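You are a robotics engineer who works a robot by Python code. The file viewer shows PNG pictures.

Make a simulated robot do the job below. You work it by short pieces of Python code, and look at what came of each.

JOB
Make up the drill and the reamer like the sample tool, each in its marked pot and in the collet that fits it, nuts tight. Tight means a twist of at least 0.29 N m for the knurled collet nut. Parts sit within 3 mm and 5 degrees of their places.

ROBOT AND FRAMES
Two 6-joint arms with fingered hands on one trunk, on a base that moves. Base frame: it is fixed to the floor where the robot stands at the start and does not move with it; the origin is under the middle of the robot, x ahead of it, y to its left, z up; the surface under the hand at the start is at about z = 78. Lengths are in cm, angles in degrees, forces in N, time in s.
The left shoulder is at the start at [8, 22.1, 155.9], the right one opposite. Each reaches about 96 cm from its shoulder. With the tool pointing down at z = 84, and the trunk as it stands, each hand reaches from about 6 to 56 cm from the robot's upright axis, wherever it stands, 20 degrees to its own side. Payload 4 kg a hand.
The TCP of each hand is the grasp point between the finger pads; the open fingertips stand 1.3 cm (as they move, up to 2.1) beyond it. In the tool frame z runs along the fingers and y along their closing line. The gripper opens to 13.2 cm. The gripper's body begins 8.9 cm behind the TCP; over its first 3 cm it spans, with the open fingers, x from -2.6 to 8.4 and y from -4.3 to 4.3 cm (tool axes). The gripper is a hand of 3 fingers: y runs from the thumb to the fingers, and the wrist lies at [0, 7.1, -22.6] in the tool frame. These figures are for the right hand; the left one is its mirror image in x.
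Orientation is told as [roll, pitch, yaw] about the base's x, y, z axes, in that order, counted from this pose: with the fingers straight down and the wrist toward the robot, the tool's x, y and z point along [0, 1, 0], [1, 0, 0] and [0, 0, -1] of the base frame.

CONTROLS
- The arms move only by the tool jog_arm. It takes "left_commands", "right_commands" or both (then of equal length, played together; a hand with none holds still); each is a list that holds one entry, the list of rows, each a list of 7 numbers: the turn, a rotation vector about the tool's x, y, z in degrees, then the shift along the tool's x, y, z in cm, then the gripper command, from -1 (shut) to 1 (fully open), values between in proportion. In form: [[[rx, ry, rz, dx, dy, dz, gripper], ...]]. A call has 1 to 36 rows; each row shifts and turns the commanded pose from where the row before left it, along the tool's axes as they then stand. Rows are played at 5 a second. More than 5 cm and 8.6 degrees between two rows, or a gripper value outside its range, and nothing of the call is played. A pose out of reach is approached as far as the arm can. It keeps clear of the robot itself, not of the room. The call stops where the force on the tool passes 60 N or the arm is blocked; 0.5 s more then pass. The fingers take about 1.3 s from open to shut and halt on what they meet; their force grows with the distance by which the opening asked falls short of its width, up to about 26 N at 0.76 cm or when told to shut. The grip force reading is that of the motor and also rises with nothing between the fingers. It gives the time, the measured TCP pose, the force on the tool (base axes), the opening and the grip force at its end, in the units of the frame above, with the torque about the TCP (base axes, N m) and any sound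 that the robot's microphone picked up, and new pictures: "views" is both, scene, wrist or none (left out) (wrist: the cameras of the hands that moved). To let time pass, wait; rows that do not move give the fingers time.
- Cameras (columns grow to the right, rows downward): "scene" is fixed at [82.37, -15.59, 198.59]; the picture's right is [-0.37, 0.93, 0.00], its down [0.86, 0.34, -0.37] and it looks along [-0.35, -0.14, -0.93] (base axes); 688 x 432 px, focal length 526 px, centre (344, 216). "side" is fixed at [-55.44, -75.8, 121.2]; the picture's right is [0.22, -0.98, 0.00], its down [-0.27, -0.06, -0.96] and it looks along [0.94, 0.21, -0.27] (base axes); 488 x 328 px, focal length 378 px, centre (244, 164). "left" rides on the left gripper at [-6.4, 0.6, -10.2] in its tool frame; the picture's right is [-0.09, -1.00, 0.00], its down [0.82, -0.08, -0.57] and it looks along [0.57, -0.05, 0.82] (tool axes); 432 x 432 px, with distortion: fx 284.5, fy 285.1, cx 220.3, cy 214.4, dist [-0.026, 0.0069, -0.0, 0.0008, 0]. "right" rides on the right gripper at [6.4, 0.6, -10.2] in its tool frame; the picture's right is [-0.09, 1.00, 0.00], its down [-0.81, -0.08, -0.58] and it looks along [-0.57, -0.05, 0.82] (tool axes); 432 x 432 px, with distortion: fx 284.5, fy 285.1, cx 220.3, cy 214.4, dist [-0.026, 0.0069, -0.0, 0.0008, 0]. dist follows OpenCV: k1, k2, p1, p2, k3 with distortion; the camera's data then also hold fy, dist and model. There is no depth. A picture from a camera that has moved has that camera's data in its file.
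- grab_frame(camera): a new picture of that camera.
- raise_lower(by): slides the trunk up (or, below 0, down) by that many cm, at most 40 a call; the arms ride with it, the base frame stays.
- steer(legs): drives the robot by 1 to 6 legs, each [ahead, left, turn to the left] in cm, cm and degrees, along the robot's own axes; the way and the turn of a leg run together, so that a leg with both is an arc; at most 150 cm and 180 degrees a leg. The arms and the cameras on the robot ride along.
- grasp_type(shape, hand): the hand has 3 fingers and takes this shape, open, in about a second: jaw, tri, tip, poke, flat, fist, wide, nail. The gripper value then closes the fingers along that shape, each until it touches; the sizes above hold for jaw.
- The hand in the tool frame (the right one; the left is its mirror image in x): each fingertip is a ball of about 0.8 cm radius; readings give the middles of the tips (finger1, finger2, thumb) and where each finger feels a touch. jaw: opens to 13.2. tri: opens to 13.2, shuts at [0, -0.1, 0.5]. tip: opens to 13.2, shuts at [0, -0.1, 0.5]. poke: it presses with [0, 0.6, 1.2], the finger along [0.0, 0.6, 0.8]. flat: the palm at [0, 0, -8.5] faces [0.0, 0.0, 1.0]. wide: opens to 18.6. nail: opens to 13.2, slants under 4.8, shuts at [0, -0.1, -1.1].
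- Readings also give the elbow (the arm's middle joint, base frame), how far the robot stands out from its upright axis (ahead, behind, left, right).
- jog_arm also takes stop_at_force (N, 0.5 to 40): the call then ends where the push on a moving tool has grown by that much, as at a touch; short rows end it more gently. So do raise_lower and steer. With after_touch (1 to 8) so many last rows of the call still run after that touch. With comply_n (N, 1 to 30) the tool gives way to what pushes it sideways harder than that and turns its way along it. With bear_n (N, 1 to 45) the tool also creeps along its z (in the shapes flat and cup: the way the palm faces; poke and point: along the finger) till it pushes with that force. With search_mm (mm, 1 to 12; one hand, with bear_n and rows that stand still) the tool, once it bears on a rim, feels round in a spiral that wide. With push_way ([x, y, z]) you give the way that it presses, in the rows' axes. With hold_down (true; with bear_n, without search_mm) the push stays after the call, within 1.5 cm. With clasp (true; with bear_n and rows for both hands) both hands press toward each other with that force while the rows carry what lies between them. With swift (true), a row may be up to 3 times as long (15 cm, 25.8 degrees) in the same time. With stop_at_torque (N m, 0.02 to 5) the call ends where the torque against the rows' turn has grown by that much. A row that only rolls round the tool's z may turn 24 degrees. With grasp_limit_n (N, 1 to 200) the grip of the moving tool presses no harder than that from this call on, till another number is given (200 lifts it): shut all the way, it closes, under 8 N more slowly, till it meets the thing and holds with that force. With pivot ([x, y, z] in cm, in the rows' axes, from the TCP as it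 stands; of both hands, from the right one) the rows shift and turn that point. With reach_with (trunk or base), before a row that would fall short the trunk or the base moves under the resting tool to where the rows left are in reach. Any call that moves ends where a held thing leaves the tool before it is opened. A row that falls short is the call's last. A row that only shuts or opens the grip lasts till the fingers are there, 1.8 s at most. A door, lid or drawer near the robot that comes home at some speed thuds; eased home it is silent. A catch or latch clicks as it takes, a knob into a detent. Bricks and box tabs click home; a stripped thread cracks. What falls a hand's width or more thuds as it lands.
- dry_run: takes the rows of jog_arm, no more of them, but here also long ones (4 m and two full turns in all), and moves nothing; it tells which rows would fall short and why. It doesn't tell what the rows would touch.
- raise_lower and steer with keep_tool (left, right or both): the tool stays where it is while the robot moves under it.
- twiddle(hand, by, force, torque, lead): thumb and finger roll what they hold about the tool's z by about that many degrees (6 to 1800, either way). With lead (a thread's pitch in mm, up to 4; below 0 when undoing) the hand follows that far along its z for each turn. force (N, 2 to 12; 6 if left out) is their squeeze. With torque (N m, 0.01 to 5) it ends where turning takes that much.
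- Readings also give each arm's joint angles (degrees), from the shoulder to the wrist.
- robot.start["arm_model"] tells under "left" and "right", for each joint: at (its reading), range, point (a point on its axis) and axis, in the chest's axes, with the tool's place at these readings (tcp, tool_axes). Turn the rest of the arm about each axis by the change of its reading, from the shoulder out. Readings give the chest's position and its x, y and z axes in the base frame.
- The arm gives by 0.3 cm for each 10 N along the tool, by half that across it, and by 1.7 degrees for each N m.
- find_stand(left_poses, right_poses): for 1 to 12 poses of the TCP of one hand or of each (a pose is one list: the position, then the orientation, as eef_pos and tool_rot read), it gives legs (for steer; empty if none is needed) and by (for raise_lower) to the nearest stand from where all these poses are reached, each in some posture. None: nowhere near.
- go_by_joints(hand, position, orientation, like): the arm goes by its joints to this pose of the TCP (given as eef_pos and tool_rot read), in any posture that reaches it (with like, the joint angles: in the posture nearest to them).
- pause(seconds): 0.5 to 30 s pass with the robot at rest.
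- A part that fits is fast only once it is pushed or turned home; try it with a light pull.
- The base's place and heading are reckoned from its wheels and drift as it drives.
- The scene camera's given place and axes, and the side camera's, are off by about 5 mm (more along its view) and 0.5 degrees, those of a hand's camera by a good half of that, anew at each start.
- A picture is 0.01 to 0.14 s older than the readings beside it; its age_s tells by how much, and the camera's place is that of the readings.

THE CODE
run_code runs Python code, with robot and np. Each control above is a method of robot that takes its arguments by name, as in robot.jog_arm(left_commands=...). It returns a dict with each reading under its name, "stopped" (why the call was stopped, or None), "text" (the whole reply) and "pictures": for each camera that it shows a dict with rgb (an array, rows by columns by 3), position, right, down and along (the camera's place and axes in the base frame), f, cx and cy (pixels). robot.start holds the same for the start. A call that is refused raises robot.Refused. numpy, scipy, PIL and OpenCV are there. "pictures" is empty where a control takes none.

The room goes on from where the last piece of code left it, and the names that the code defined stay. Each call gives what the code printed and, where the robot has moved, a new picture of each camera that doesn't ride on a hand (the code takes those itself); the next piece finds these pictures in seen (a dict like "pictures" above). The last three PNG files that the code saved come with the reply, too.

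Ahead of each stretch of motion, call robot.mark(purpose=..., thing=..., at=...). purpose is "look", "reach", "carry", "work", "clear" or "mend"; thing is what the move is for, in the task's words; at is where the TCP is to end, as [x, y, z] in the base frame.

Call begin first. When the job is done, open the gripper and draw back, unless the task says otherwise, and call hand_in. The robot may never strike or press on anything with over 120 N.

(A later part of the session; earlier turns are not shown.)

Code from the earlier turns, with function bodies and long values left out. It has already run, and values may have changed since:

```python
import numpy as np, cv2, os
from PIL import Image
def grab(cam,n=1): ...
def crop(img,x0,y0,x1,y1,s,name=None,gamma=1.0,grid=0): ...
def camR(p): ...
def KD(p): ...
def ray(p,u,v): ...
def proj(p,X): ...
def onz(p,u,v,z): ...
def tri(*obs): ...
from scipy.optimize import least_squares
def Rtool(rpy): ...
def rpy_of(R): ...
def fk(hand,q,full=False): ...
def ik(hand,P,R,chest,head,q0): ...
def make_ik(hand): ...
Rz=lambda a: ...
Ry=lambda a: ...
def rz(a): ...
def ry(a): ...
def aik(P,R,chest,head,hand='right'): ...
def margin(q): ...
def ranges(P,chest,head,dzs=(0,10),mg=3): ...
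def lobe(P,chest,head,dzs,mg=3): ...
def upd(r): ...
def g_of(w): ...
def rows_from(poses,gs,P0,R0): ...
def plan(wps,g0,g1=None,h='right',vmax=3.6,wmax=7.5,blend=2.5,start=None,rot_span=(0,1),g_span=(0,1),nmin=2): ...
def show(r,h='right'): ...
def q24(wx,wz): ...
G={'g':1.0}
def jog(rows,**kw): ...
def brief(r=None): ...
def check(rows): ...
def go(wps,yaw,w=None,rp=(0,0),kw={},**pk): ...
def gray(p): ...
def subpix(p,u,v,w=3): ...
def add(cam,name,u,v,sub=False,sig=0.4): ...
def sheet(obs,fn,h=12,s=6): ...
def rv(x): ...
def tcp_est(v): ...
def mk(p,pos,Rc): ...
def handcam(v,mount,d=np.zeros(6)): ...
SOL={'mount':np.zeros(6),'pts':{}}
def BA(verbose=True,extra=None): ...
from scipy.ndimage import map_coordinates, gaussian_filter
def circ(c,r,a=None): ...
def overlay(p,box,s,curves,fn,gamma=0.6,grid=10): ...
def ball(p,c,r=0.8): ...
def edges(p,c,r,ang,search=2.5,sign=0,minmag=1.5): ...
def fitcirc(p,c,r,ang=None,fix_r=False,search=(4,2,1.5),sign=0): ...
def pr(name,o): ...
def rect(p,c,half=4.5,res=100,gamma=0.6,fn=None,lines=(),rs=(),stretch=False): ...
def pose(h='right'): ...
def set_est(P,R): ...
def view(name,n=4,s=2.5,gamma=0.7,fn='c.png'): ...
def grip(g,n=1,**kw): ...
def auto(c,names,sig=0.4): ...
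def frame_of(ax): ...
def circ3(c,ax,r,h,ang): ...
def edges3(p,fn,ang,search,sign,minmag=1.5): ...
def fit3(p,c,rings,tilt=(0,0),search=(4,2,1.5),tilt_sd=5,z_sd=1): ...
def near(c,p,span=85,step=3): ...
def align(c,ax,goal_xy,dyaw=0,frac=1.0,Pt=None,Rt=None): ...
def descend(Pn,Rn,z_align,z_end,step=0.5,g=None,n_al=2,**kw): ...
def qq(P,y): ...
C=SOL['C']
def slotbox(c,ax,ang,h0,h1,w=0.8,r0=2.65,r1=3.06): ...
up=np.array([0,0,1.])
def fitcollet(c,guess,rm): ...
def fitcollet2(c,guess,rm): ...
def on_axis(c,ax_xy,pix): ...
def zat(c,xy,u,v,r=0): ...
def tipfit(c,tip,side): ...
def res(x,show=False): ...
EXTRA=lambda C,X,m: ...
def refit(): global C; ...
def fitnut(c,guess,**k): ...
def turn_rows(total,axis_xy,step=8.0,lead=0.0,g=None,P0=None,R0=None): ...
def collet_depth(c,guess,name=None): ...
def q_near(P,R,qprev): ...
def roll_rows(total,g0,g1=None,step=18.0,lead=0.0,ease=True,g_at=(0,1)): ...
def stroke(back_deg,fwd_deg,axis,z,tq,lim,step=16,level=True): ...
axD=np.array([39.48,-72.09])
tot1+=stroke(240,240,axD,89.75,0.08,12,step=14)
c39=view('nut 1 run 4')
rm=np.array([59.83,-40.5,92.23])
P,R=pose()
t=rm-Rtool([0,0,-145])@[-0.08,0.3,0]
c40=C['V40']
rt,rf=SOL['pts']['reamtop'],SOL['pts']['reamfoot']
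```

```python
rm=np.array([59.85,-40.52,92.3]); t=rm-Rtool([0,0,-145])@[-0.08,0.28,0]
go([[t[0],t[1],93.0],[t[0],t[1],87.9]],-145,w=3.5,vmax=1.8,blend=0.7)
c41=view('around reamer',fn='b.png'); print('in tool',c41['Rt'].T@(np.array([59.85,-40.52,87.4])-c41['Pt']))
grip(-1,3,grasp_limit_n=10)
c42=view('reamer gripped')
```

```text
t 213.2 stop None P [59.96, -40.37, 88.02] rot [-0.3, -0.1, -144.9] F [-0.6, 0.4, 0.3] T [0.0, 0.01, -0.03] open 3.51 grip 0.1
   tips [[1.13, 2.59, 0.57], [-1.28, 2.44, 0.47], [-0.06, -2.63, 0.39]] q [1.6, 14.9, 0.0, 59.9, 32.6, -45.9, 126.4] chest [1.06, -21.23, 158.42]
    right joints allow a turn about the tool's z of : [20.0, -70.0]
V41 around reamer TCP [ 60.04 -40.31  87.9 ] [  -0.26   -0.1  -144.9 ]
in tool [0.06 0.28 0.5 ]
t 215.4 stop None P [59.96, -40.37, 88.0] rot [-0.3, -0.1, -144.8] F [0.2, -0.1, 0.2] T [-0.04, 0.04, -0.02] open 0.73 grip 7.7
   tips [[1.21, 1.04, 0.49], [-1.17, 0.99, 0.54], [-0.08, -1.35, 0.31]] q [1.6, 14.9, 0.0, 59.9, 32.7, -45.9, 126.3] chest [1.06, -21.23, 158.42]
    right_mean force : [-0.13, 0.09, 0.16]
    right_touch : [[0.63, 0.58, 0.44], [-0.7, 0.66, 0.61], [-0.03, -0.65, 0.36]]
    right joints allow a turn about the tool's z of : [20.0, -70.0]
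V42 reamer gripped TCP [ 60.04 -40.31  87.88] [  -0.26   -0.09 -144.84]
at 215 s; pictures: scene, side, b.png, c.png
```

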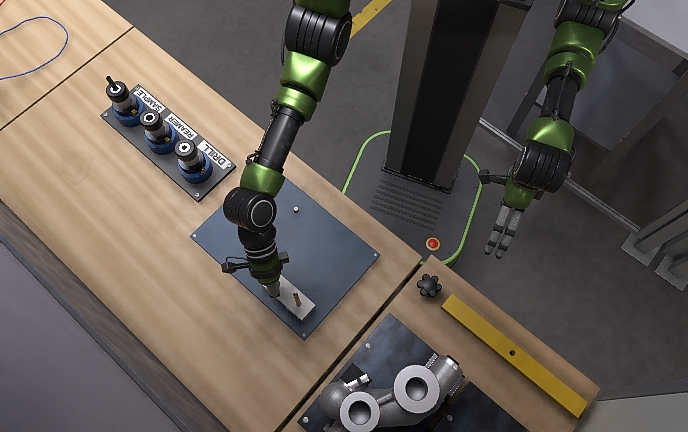

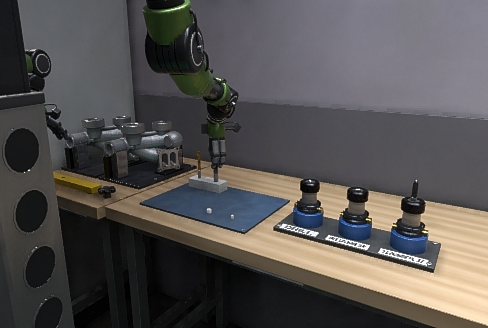

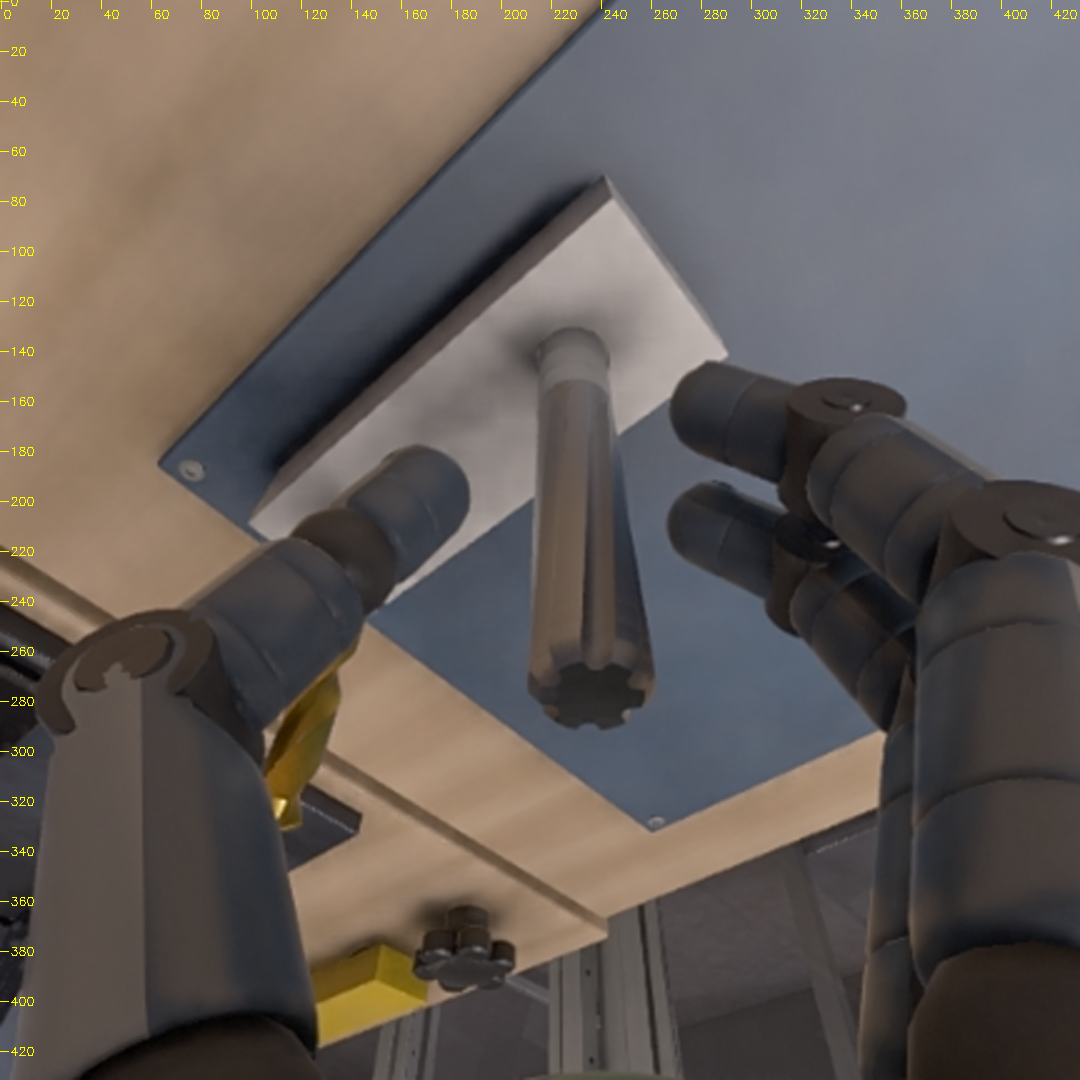

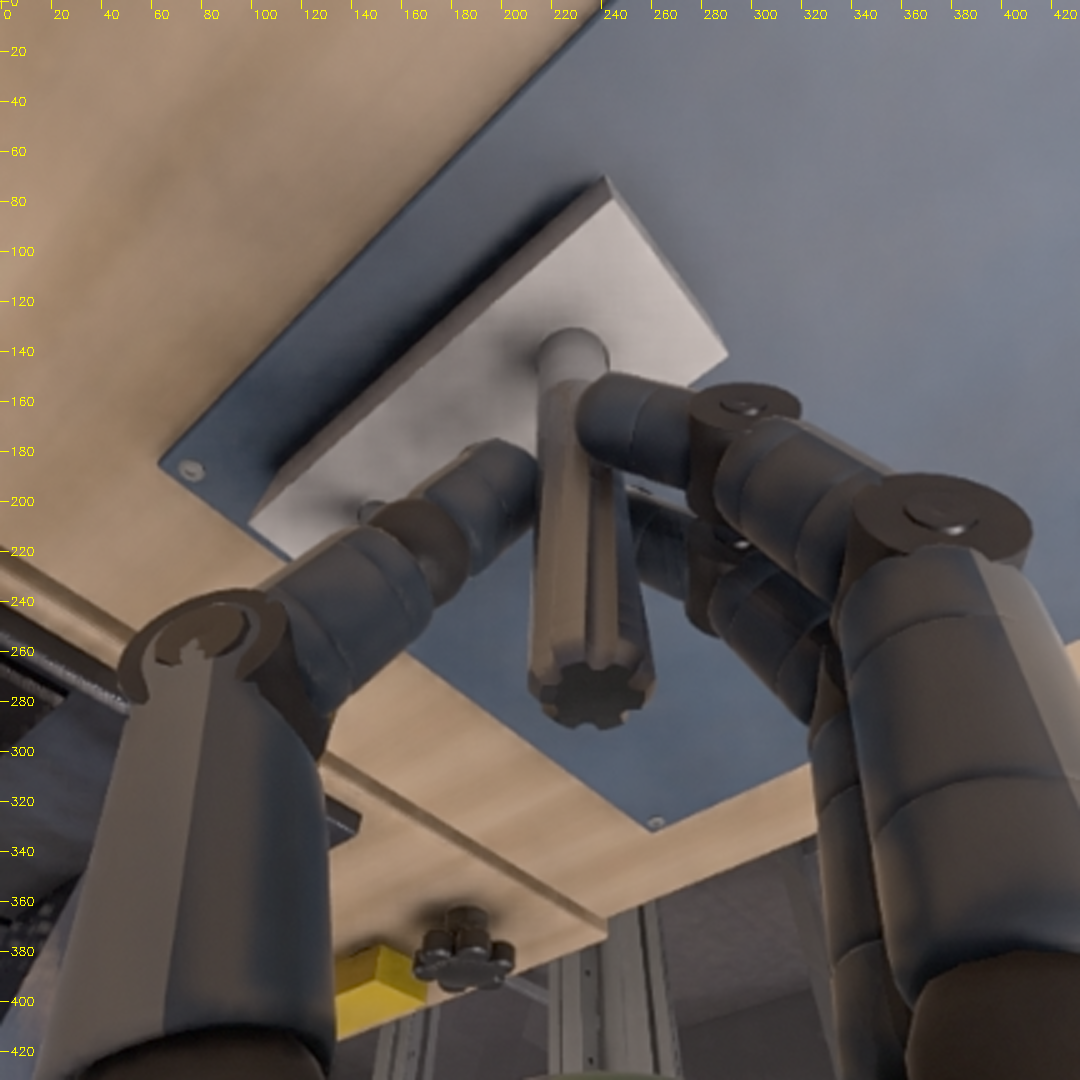

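```python
auto(c41,['blk_b','blk_d']); auto(c42,['blk_a','blk_b','blk_d']); add('V41','reamtop',236.6,275,sig=1.0); refit(); c42=C['V42']
print('in tool',c42['Rt'].T@(np.array([59.85,-40.52,87.4])-c42['Pt']),c42['Pt'])
axR=np.array([35.32,-83.84])
robot.mark(purpose='carry',thing='reamer into the red collet',at=[35.5,-83.7,94.6])
P,R=pose(); t=np.r_[axR,0]-Rtool([0,0,-148])@[0.0,0.25,0]
P0,R0=P,R
lift=rows_from([(P0+[0,0,d],R0) for d in(0.4,1.1,2.1,3.3,4.6)],[-1]*5,P0,R0)
rows=lift+plan([[P0[0]-0.8,P0[1]-1.5,96.5],[47,-63.5,101.8],[37,-81,101.8],(np.array([t[0],t[1],100.9]),Rtool([0,0,-148]))],-1,start=(P0+[0,0,4.6],R0),vmax=2.8,blend=3)
assert check(rows); jog(rows); brief()
c43=view('reamer over collet'); D2=grab('side',6)
crop(c43['rgbf'],180,70,290,300,5,'a.png',0.55,10)
crop(D2['rgbf'],325,120,395,215,10,'b.png',0.6,10);
```

```text
mount [ 0.18 -0.26 -0.21  0.23 -0.39 -0.11] sd [0.03 0.03 0.04 0.07 0.07 0.06] odo [ 0.02  0.2  -0.06] cost 60.97055107748659 322
in tool [0.02 0.21 0.45] [ 60.01 -40.38  87.85]
t 221.8 stop None P [35.3, -83.74, 100.84] rot [0.0, 0.1, -148.1] F [0.0, 0.3, -1.6] T [0.0, -0.02, -0.01] open 0.79 grip 9.6
   tips [[1.14, 0.85, 0.45], [-1.17, 0.99, 0.54], [0.0, -1.19, 0.34]] q [65.3, 16.2, 0.0, 80.2, 40.5, -99.4, 88.7] chest [1.0, -21.5, 158.58]
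    right_touch : [[0.71, 0.6, 0.42], [-0.68, 0.58, 0.57], [0.01, -0.48, 0.35]]
    right joints allow a turn about the tool's z of : [80.0, -30.0]
V43 reamer over collet TCP [ 35.27 -83.7  100.85] [   0.04    0.08 -148.16]
at 222 s; pictures: scene, side, c.png, a.png, b.png
```

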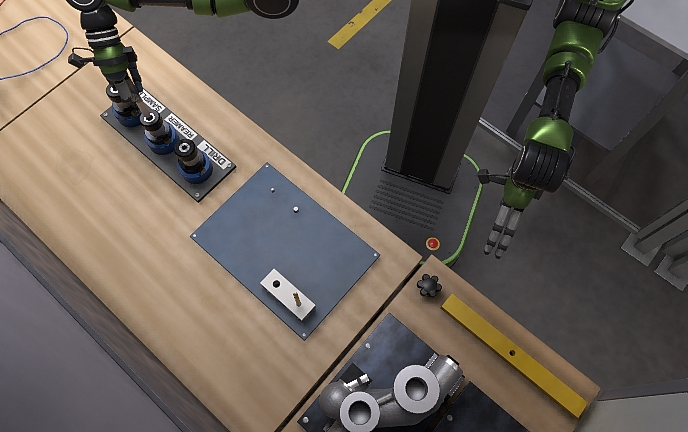

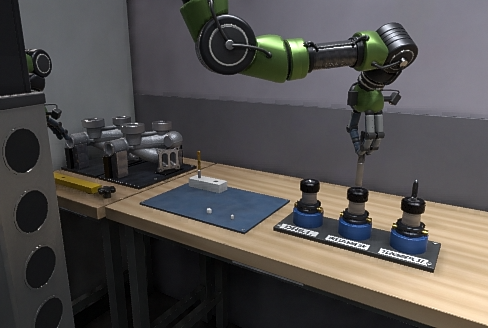

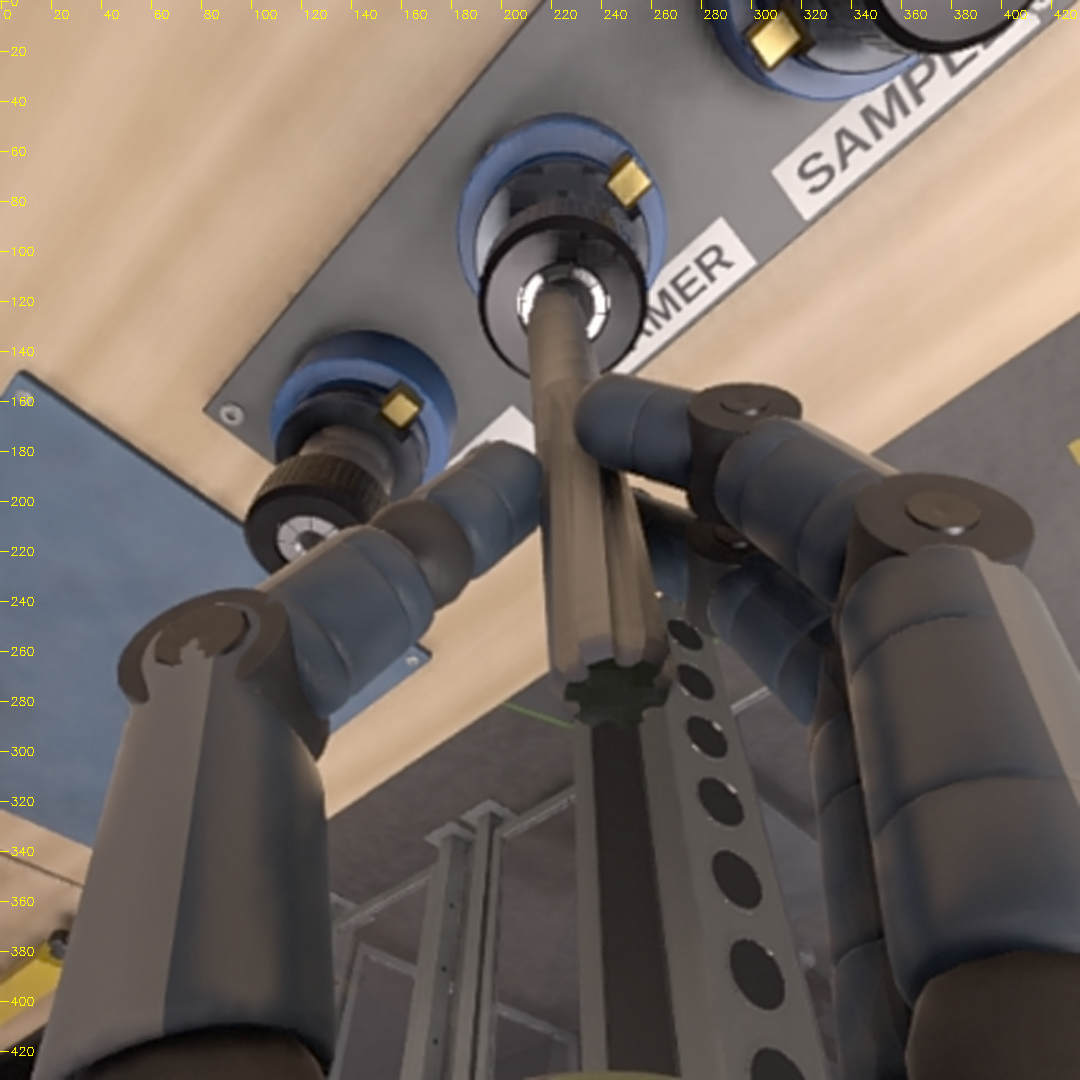

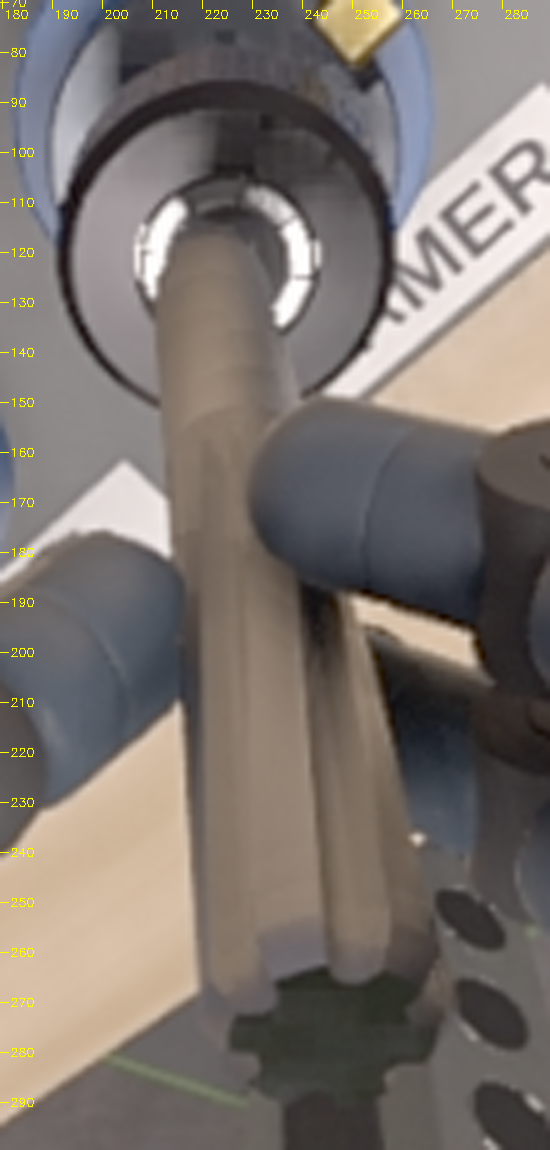

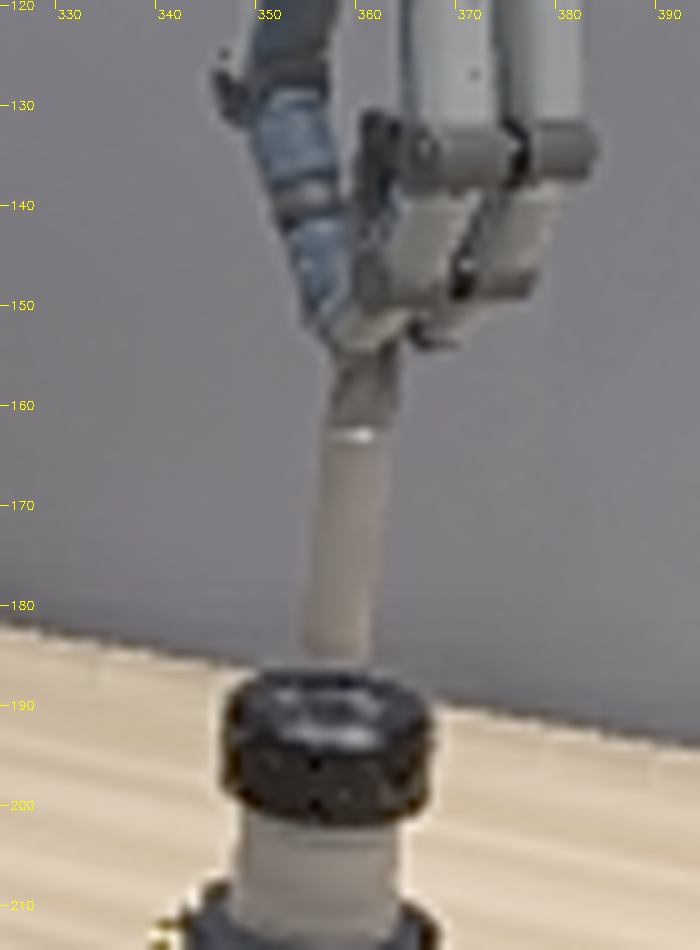

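```python
auto(c43,['Re_c','Re_d','Sa_a','Sa_b','Dr_b']); add('V43','s_fd',92.3,165,sig=.6); refit(); c43=C['V43']; c42=C['V42']; c41=C['V41']
def limb(c,p0,ax,r,hs,side):
    X=p0+np.outer(hs,ax); n=np.cross(ax,p0-c['position']); n/=np.linalg.norm(n); m=np.cross(n,ax); d=abs((p0-c['position'])@m); m*=np.sign((c['position']-p0)@m)
    if n@c['right']<0: n=-n
    return X+side*n*r*np.sqrt(1-(r/d)**2)+m*r*r/d
def limb_edges(c,p0,ax,r,hs,side,search=3,minmag=4):
    im=gaussian_filter(255*(c['rgbf']/255)**0.6,(0.7,0.5,0)); uv=proj(c,limb(c,p0,ax,r,hs,side)); out=[]; ss=np.arange(-search-.5,search+.51,0.1)
    for h,q in zip(hs,uv):
        prf=np.stack([map_coordinates(im[...,k],[np.full(len(ss),q[1]),q[0]+ss],order=3,prefilter=False) for k in range(3)],1)
        g=np.linalg.norm(prf[10:]-prf[:-10],axis=1); i=np.argmax(g)
        if 0<i<len(g)-1 and g[i]>minmag: out.append([q[0]+ss[i+5],q[1]])
    return np.array(out).reshape(-1,2)
def linedist(c,p0,ax,E):
    out=[]
    for u,v in E:
        o,d=ray(c,u,v); n=np.cross(d,ax); n/=np.linalg.norm(n); out.append(abs((p0-o)@n))
    return np.array(out)
print('top V41',tri((c41,236.6,277.3),(c40,236.8,174.5),(C['V8'],211.8,341),(C['V2'],272.3,381)))
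print('top z on axis V42',zat(c42,np.array([59.85,-40.52]),237,277.5),'flute',zat(c42,np.array([59.85,-40.52]),228.5,151.5,0.8))
Image.fromarray(np.hstack([crop(c['rgbf'],205,240,275,300,9,None,0.45,5) for c in(c42,c43)])).save('a.png')
Image.fromarray(np.hstack([crop(c['rgbf'],195,100,260,170,9,None,0.7,5) for c in(c42,c43)])).save('b.png')
```

```text
mount [ 0.18 -0.25 -0.21  0.25 -0.36 -0.1 ] sd [0.03 0.03 0.04 0.06 0.07 0.06] odo [ 0.02  0.19 -0.06] cost 66.287382881266 334
top V41 (array([ 59.82, -40.49,  92.3 ]), [0.02, 0.01, 0.04, 0.06])
top z on axis V42 92.38067619377892 flute 84.86878573638614
at 222 s; pictures: a.png, b.png
```

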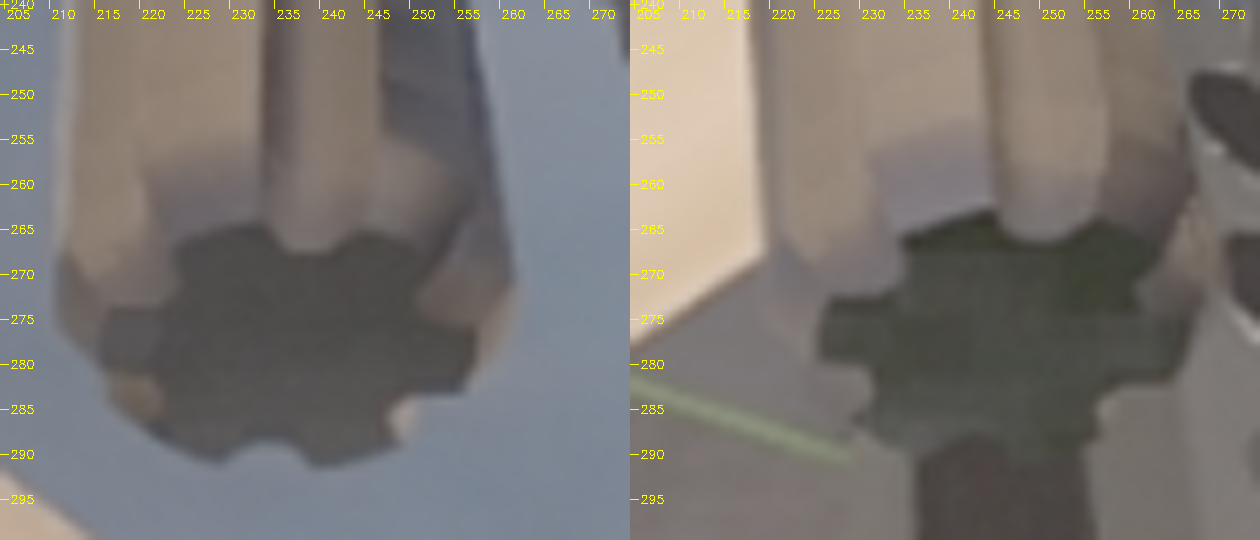

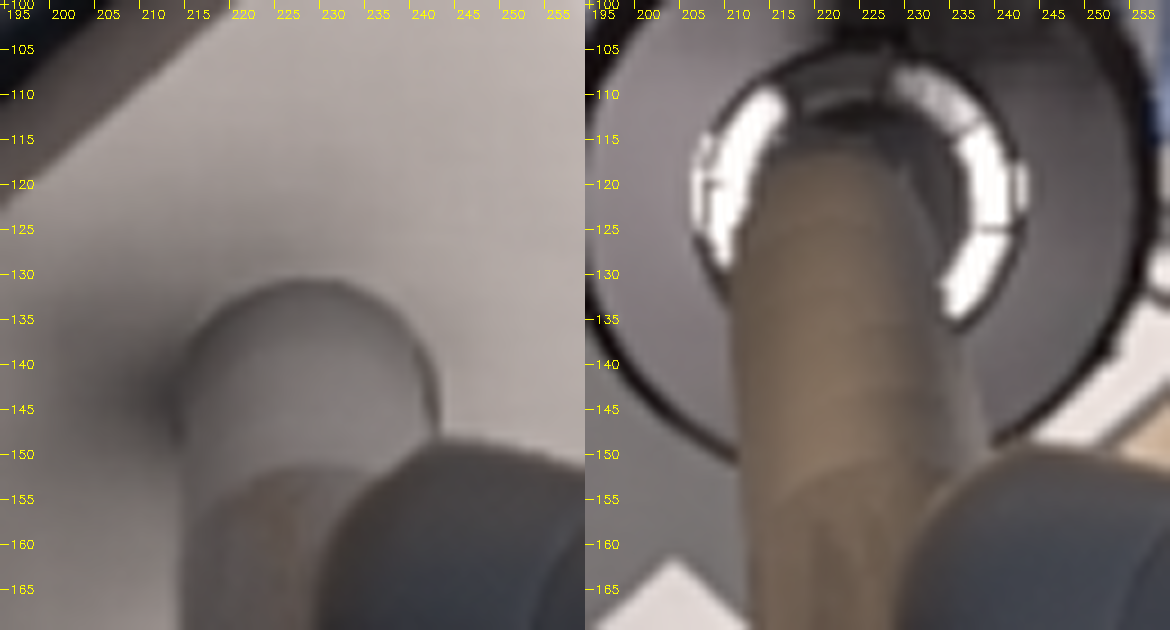

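```python
def fitrod(c,r,limbs,pts,x0=None,zprior=0.05,extra=None):
    """axis through (x,y,z0); limbs: (heights,side); pts: (h,u,v,kind) kind 'c' centre, 'n' near-edge row"""
    P=c['Pt']; x=np.r_[(P+c['Rt']@[0,0.25,0])[:2],0,0,0] if x0 is None else np.array(x0,float)
    un=lambda x:(np.array([x[0],x[1],P[2]+x[4]]),(lambda a:a/np.linalg.norm(a))(np.array([np.tan(np.radians(x[2])),np.tan(np.radians(x[3])),1])))
    def fp(x):
        p0,ax=un(x); o=[]
        for h,u,v,k in pts:
            if k=='c': o+=list((proj(c,p0+h*ax)[0]-[u,v])/0.5)
            else:
                uv=proj(c,circ3(p0,ax,r,h,np.arange(0,360,2))); i=np.argmin(uv[:,1]); o+=[(uv[i,1]-v)/0.4,(uv[i,0]-u)/2.0]
        return np.r_[o,x[4]/zprior,x[2:4]/10]
    x=least_squares(fp,x).x
    for se in(4,2.5,1.5):
        p0,ax=un(x); E=np.vstack([limb_edges(c,p0,ax,r,hs,s,se) for hs,s in limbs])
        f=lambda x:np.r_[(linedist(c,*un(x),E)-r)/0.04,fp(x)]
        s=least_squares(f,x,loss='soft_l1'); x=s.x
    p0,ax=un(x); print('   rod',p0,'tilt',x[2:4],'slip',x[4].round(2),'limb mad %.3f'%(0.04*np.median(abs(s.fun[:len(E)]))),len(E),'pts',fp(x)[:-3].round(1))
    return p0,ax,E
p0,ax,E=fitrod(c42,0.8,[(np.arange(-4.5,-1.2,0.2),-1),(np.arange(1.5,4.1,0.2),-1),(np.arange(2.2,4.1,0.2),1)],[(4.5,236.4,278,'c'),(-3.0,229,151.3,'n')])
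p0,ax,E=fitrod(c43,0.8,[(np.arange(-8.5,-1.2,0.2),-1),(np.arange(1.5,4.1,0.2),-1),(np.arange(-8.5,-5.0,0.2),1)],[(4.5,246,276.6,'c'),(-3.0,225.5,151.2,'n')])
for h in(-8.6,-8.8,-9.0,-9.2): uv=proj(c43,circ3(p0,ax,0.8,h,np.arange(0,360,2))); print(h,uv[np.argmin(uv[:,1])],p0+h*ax)
oh=fitcirc(c43,[35.32,-83.84,90.8],2.5,search=(2,1.5)); pr('nut outer',oh)
om=fitcirc(c43,[35.32,-83.84,90.62],0.946,sign=1,ang=np.arange(-170,60,4),search=(2,1.5)); pr('mouth',om)
oo=fitcirc(c43,[35.32,-83.84,90.62],1.24,sign=-1,ang=np.arange(-170,60,4),search=(1.5,1.2)); pr('collet top',oo)
cD=mk(D2,C['D']['position'],camR(C['D']))
overlay(cD,(340,150,380,205),16,[limb(cD,p0,ax,0.8,np.arange(-9,0,0.3),s) for s in(-1,1)]+[circ3(p0,ax,0.8,-9,np.arange(0,360,20)),circ([35.32,-83.84,90.53],2.5)],'a.png')
overlay(c43,(185,85,265,175),10,[limb(c43,p0,ax,0.8,np.arange(-9,0,0.3),s) for s in(-1,1)]+[circ3(p0,ax,0.8,-8.9,np.arange(0,360,10)),circ([35.32,-83.84,90.62],0.946),circ([35.32,-83.84,90.53],2.5)],'b.png',gamma=0.8)
```

```text
rod [ 59.78 -40.43  87.72] tilt [-0.81  0.93] slip -0.12 limb mad 0.009 40 pts [1.3 0.3 0.  0.5]
   rod [ 35.09 -83.89 100.82] tilt [-3.2 -1.1] slip -0.01 limb mad 0.013 55 pts [ 0.8 -0.   0.   1.4]
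-8.6 [221.87 116.73] [ 35.57 -83.73  92.23]
-8.8 [221.7  115.81] [ 35.58 -83.73  92.03]
-9.0 [221.53 114.9 ] [ 35.59 -83.72  91.83]
-9.2 [221.36 114.01] [ 35.6  -83.72  91.63]
nut outer [35.375, -83.825, 90.8] r 2.445 mad 0.007 n 81
mouth [35.317, -83.756, 90.62] r 0.912 mad 0.008 n 49
collet top [35.301, -83.736, 90.62] r 1.213 mad 0.014 n 58
at 222 s; pictures: a.png, b.png
```

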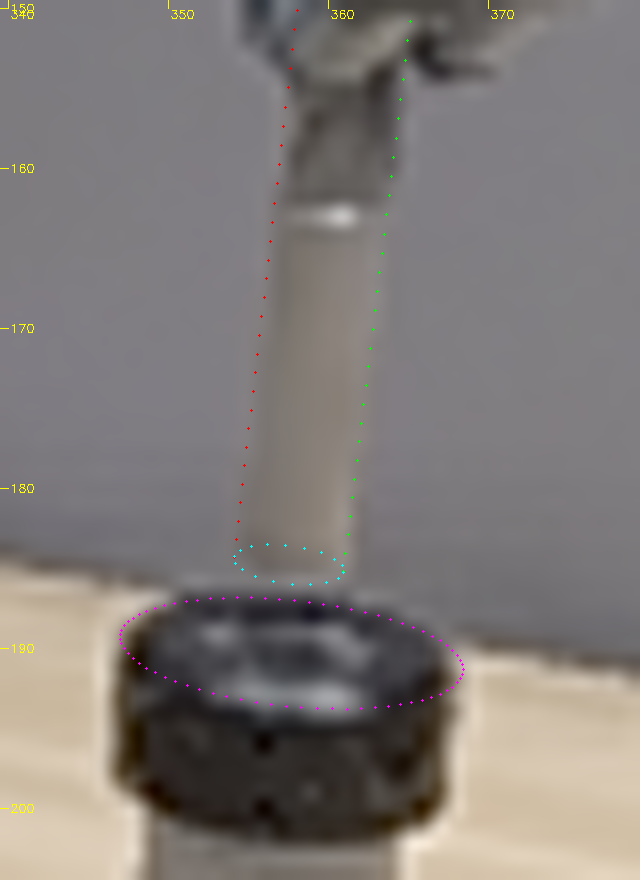

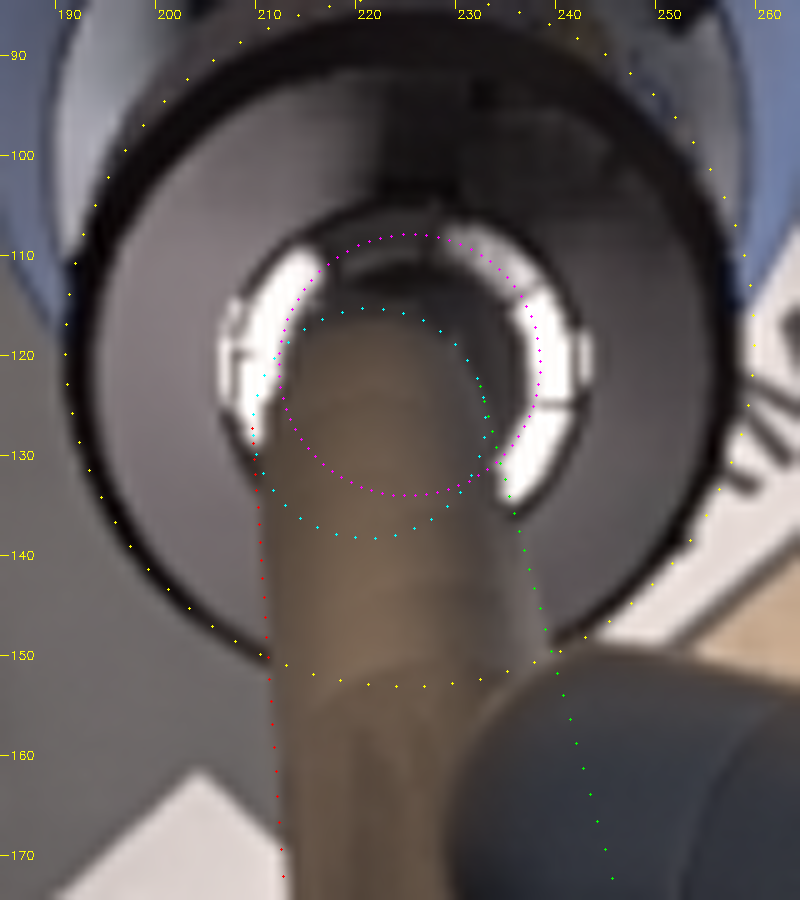

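```python
def side_centres(c,rows,ufun,half):
    im=gaussian_filter(c['rgbf'],(0.5,0.3,0)); out=[]
    for v in rows:
        u0=ufun(v); e=[]
        for s in(-1,1):
            ss=u0+s*half+np.arange(-2.5,2.51,0.1)
            prf=np.stack([map_coordinates(im[...,k],[np.full(len(ss),v),ss],order=3) for k in range(3)],1)
            g=np.linalg.norm(prf[10:]-prf[:-10],axis=1); e.append(ss[np.argmax(g)+5])
        out.append([v,np.mean(e),e[1]-e[0],np.mean(e)-u0])
    return np.array(out)
def uline(c,p0,ax):
    uv=proj(c,p0+np.outer(np.linspace(-20,6,50),ax)); o=np.argsort(uv[:,1]); return lambda v:np.interp(v,uv[o,1],uv[o,0])
a=side_centres(cD,np.arange(165,184,2),uline(cD,p0,ax),3.4); print(a)
b=side_centres(cD,np.r_[np.arange(191,198,2),np.arange(203,209,2)],uline(cD,np.array([35.32,-83.82,100]),up),10.3); print(b[:4])
b=side_centres(cD,np.arange(203,209,1),uline(cD,np.array([35.32,-83.82,100]),up),7.8); print(b)
```

```text
[[165.   360.03   7.1    0.15]
 [167.   360.     7.1    0.35]
 [169.   359.96   7.1    0.55]
 [171.   359.28   6.8    0.1 ]
 [173.   359.04   7.     0.1 ]
 [175.   359.     7.     0.3 ]
 [177.   358.97   7.     0.5 ]
 [179.   358.28   6.7    0.05]
 [181.   358.     7.     0.  ]
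 [183.   358.01   6.9    0.25]]
[[191.   357.16  21.1   -0.35]
 [193.   357.23  21.4   -0.1 ]
 [195.   357.1   21.1   -0.05]
 [197.   356.97  21.     0.  ]]
[[203.   356.47  15.9    0.05]
 [204.   356.38  16.1    0.05]
 [205.   356.09  16.7   -0.15]
 [206.   356.1   16.7   -0.05]
 [207.   356.3   16.1    0.25]
 [208.   355.91  16.9   -0.05]]
at 222 s; pictures: none, as the robot has not moved
```

```python
p0c=p0+[0.01,-0.03,0]; bot=p0c-8.95*ax
Pn,Rn=align(bot,ax,[35.32,-83.81]); print(Pn,rpy_of(Rn))
P,R=pose()
rows=plan([(Pn-[0,0,0.85],Rn)],-1,vmax=0.6,wmax=1.5); assert check(rows); jog(rows); brief()
c44=view('reamer at mouth',fn=None); D3=grab('side',6)
Image.fromarray(np.hstack([crop(c['rgbf'],205,240,275,300,9,None,0.45,5) for c in(c43,c44)])).save('a.png')
p0,ax,E=fitrod(c44,0.8,[(np.arange(-8.5,-1.2,0.2),-1),(np.arange(1.5,4.1,0.2),-1),(np.arange(-8.5,-5.0,0.2),1)],[(4.5,246,276.6,'c'),(-3.0,225.5,151.2,'n')])
print('bottom',p0-8.95*ax)
oh=fitcirc(c44,[35.32,-83.84,90.53],2.5,search=(2,1.5)); pr('nut outer',oh)
om=fitcirc(c44,[35.32,-83.84,90.62],0.946,sign=1,ang=np.arange(-150,40,4),search=(2,1.5)); pr('mouth',om)
oo=fitcirc(c44,[35.32,-83.84,90.62],1.24,sign=-1,ang=np.arange(-170,60,4),search=(1.5,1.2)); pr('collet top',oo)
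overlay(c44,(180,85,265,175),10,[limb(c44,p0,ax,0.8,np.arange(-9,0,0.3),s) for s in(-1,1)]+[circ3(p0,ax,0.8,-8.85,np.arange(0,360,10)),circ([35.32,-83.81,90.62],0.946),circ([35.32,-83.81,90.53],2.5)],'b.png',gamma=0.8)
cD=mk(D3,C['D']['position'],camR(C['D'])); print(side_centres(cD,np.arange(168,184,2),uline(cD,np.array([35.32,-83.82,100]),up),3.4)[:,3])
```

```text
[ 35.55 -83.62 100.83] [  -0.67   -3.18 -148.12]
t 222.9 stop None P [35.54, -83.56, 100.03] rot [-0.7, -3.1, -148.2] F [0.6, -0.3, -2.2] T [0.0, 0.01, 0.01] open 0.79 grip 10.0
   tips [[1.14, 0.85, 0.45], [-1.17, 0.99, 0.54], [0.0, -1.19, 0.34]] q [63.3, 16.5, 0.0, 79.1, 37.1, -98.2, 89.7] chest [1.01, -21.49, 158.58]
    right_touch : [[0.73, 0.68, 0.42], [-0.67, 0.6, 0.54], [0.0, -0.6, 0.35]]
    right joints allow a turn about the tool's z of : [80.0, -30.0]
V44 reamer at mouth TCP [ 35.59 -83.52 100.02] [  -0.74   -3.14 -148.19]
   rod [ 35.35 -83.68 100.  ] tilt [-0.19  0.19] slip -0.02 limb mad 0.013 61 pts [ 0.9  0.3 -1.1  1.4]
bottom [ 35.38 -83.71  91.05]
nut outer [35.353, -83.704, 90.53] r 2.469 mad 0.013 n 82
mouth [35.31, -83.685, 90.62] r 0.927 mad 0.005 n 48
collet top [35.313, -83.685, 90.62] r 1.222 mad 0.006 n 58
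[-1.15 -1.05 -0.85 -0.65 -0.45 -0.3  -0.6  -0.95]
at 223 s; pictures: scene, side, a.png, b.png
```

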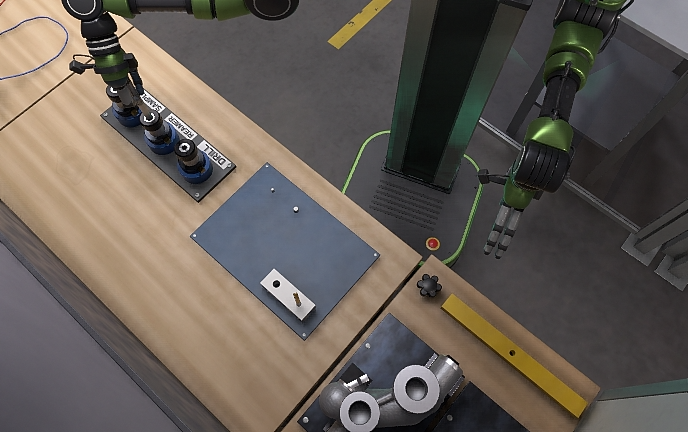

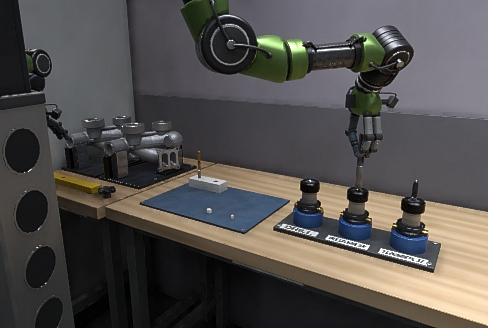

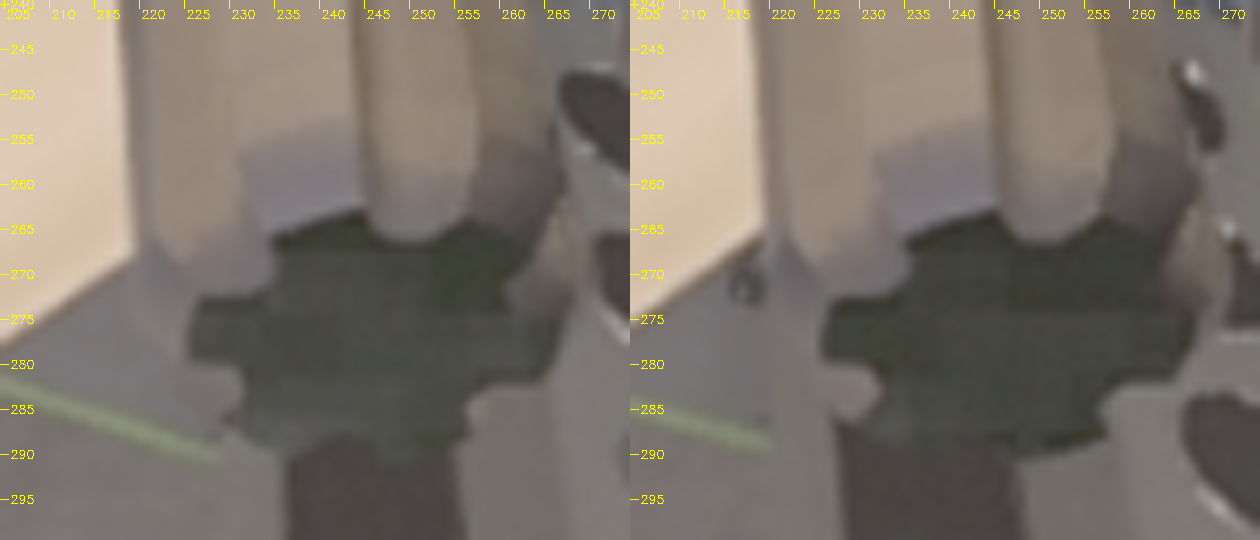

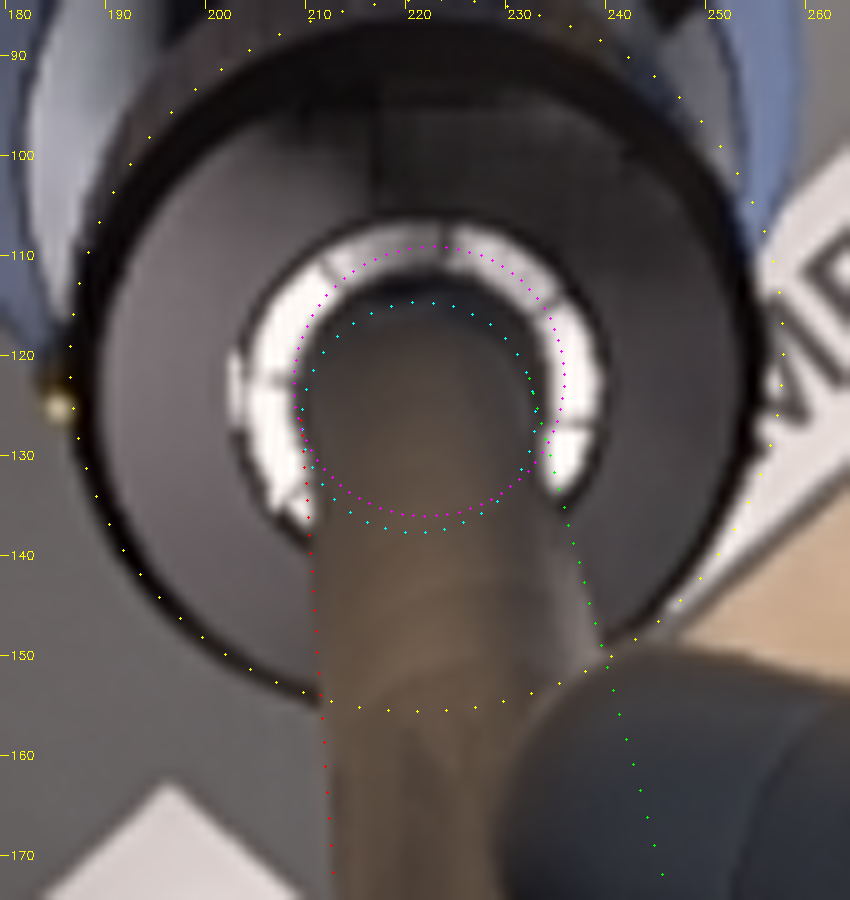

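```python
P,R=pose()
descend(P+[-0.04,-0.06,0],R,P[2]-0.15,94.3,step=0.3,n_al=1,stop_at_force=4)
c45=view('reamer lowered')
D4=grab('side',6); crop(D4['rgbf'],325,130,395,225,10,'b.png',0.6,10);
```

```text
t 227.7 stop stopped in row 20 (right hand): the force on the tool changed by as much as was asked; the commanded pose now lies on the row's line, as far along as the tool got P [35.54, -83.54, 94.75] rot [-0.9, -3.2, -148.1] F [0.1, -0.2, -1.5] T [0.01, -0.02, 0.01] open 0.65 grip 10.0
   tips [[1.22, 0.85, 0.48], [-1.22, 0.83, 0.53], [-0.03, -1.24, 0.39]] q [63.4, 17.2, 0.0, 69.1, 36.6, -90.7, 84.0] chest [1.02, -21.5, 158.58]
    right_touch : [[0.67, 0.58, 0.48], [-0.62, 0.6, 0.53], [0.02, -0.59, 0.39]]
    right joints allow a turn about the tool's z of : [80.0, -60.0]
    stopped in row 20 (right hand) : the force on the tool changed by as much as was asked; the commanded pose now lies on the row's line, as far along as the tool got
V45 reamer lowered TCP [ 35.49 -83.54  94.67] [  -0.8    -3.16 -148.12]
at 228 s; pictures: scene, side, c.png, b.png
```

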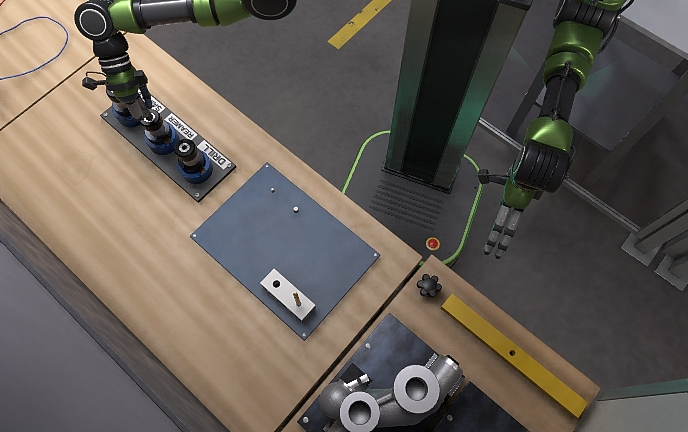

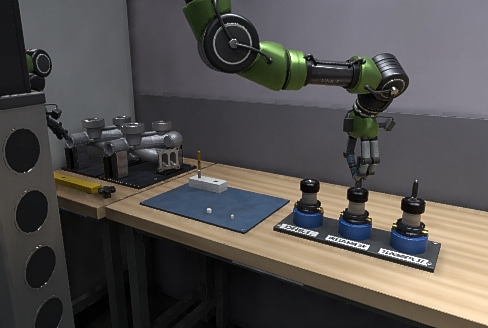

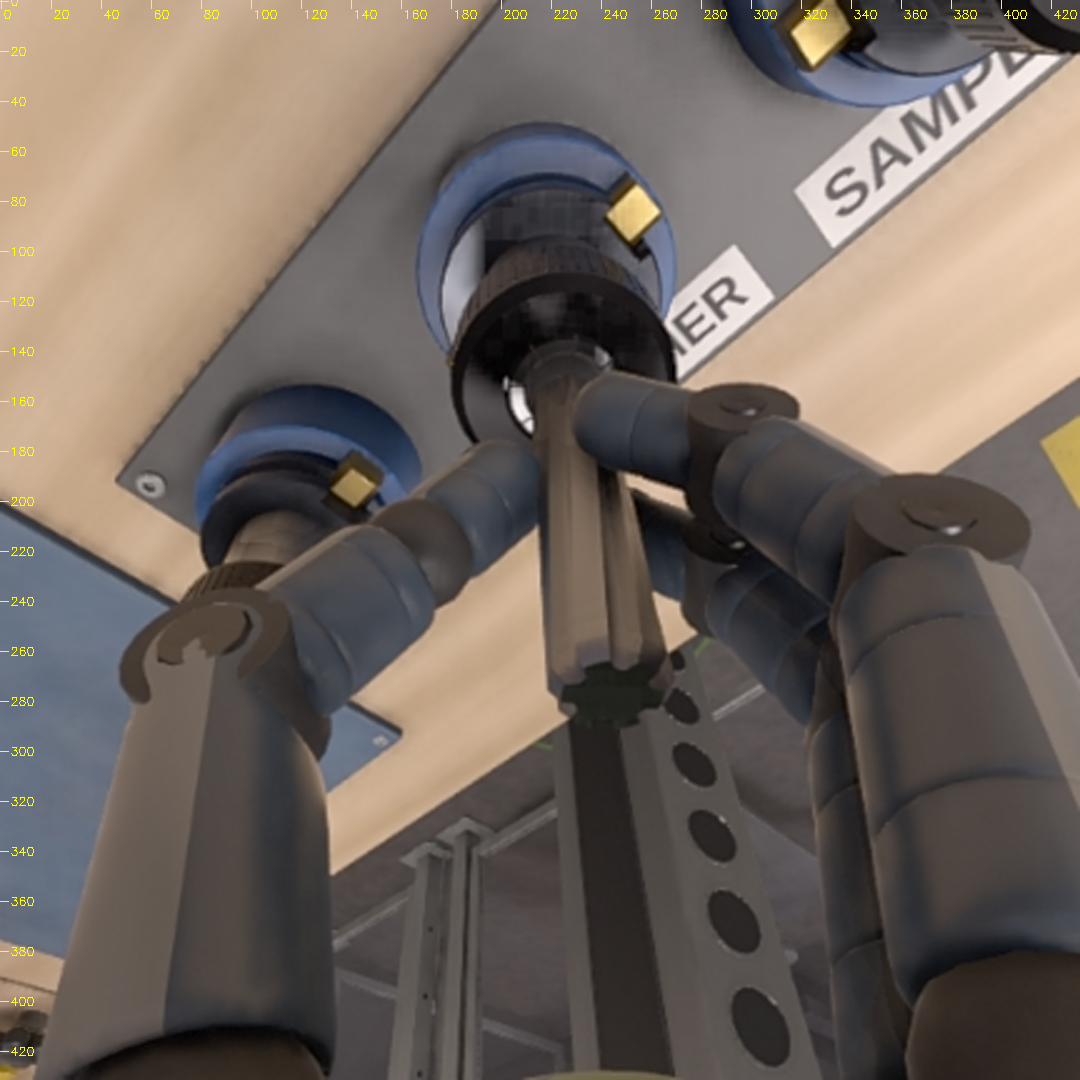

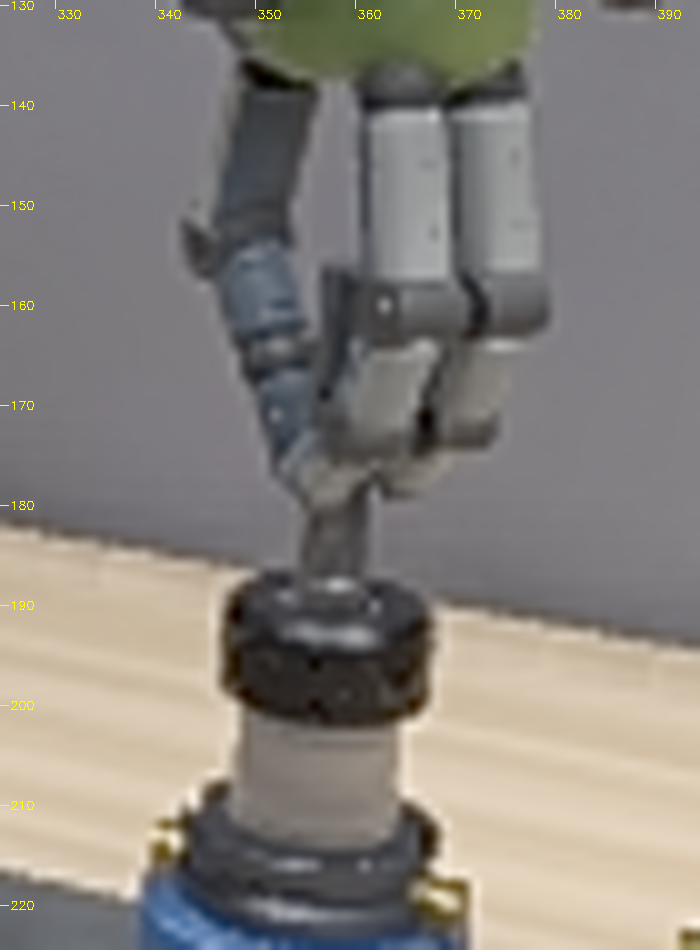

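```python
robot.mark(purpose='reach',thing='reamer\'s collet nut',at=[35.32,-83.83,90.65])
grip(g_of(4.0))
c46=view('reamer released',fn='a.png')
print('top z',zat(c46,axR,245.5,277))
P,R=pose(); y=rpy_of(R)[2]; go_=g_of(6.6)
axR=np.array([35.31,-83.81])
a=plan([(np.array([axR[0],axR[1],92.5]),Rtool([0,0,y+18]))],G['g'],go_,vmax=1.0,wmax=8,g_span=(0,0.6))
rows=a+roll_rows(-(104-(y+18)),go_,step=20)
assert check(rows); jog(rows); brief()
P,R=pose()
r=upd(robot.raise_lower(by=-(P[2]-90.62),stop_at_force=2.5)); brief()
c47=view('at reamer nut'); D5=grab('side',6); crop(D5['rgbf'],325,130,395,225,10,'b.png',0.6,10);
```

```text
t 229.1 stop None P [35.42, -83.42, 94.68] rot [-0.9, -3.2, -148.1] F [0.6, -0.3, -0.5] T [-0.01, 0.02, -0.03] open 4.07 grip 0.1
   tips [[1.16, 2.72, 0.44], [-1.2, 2.81, 0.47], [-0.02, -2.85, 0.37]] q [63.3, 17.1, 0.0, 69.1, 36.6, -90.6, 84.1] chest [0.99, -21.45, 158.58]
    right_mean force : [0.08, -0.36, -0.07]
    right joints allow a turn about the tool's z of : [80.0, -60.0]
V46 reamer released TCP [ 35.43 -83.39  94.64] [  -0.86   -3.29 -148.2 ]
top z 99.41538049767924
t 233.1 stop None P [35.32, -83.97, 92.59] rot [-0.2, 0.3, 104.1] F [0.6, 0.1, -0.5] T [-0.02, -0.02, -0.02] open 6.51 grip 0.1
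   tips [[1.18, 4.09, 0.53], [-1.18, 4.12, 0.55], [-0.01, -4.07, 0.56]] q [53.8, 6.3, 0.0, 79.3, -18.7, -48.9, -150.1] chest [0.89, -21.31, 158.37]
    right joints allow a turn about the tool's z of : [330.0, -10.0]
t 234.9 stop None P [35.37, -83.93, 90.59] rot [-0.3, 0.2, 104.0] F [-0.1, 0.1, 0.7] T [0.02, 0.03, 0.0] open 6.51 grip 0.2
   tips [[1.18, 4.09, 0.53], [-1.18, 4.12, 0.55], [-0.01, -4.07, 0.56]] q [53.9, 6.4, 0.0, 78.9, -18.6, -48.6, -150.1] chest [0.95, -21.4, 156.56]
V47 at reamer nut TCP [ 35.35 -83.92  90.56] [ -0.3    0.17 104.01]
at 235 s; pictures: scene, side, a.png, c.png, b.png
```

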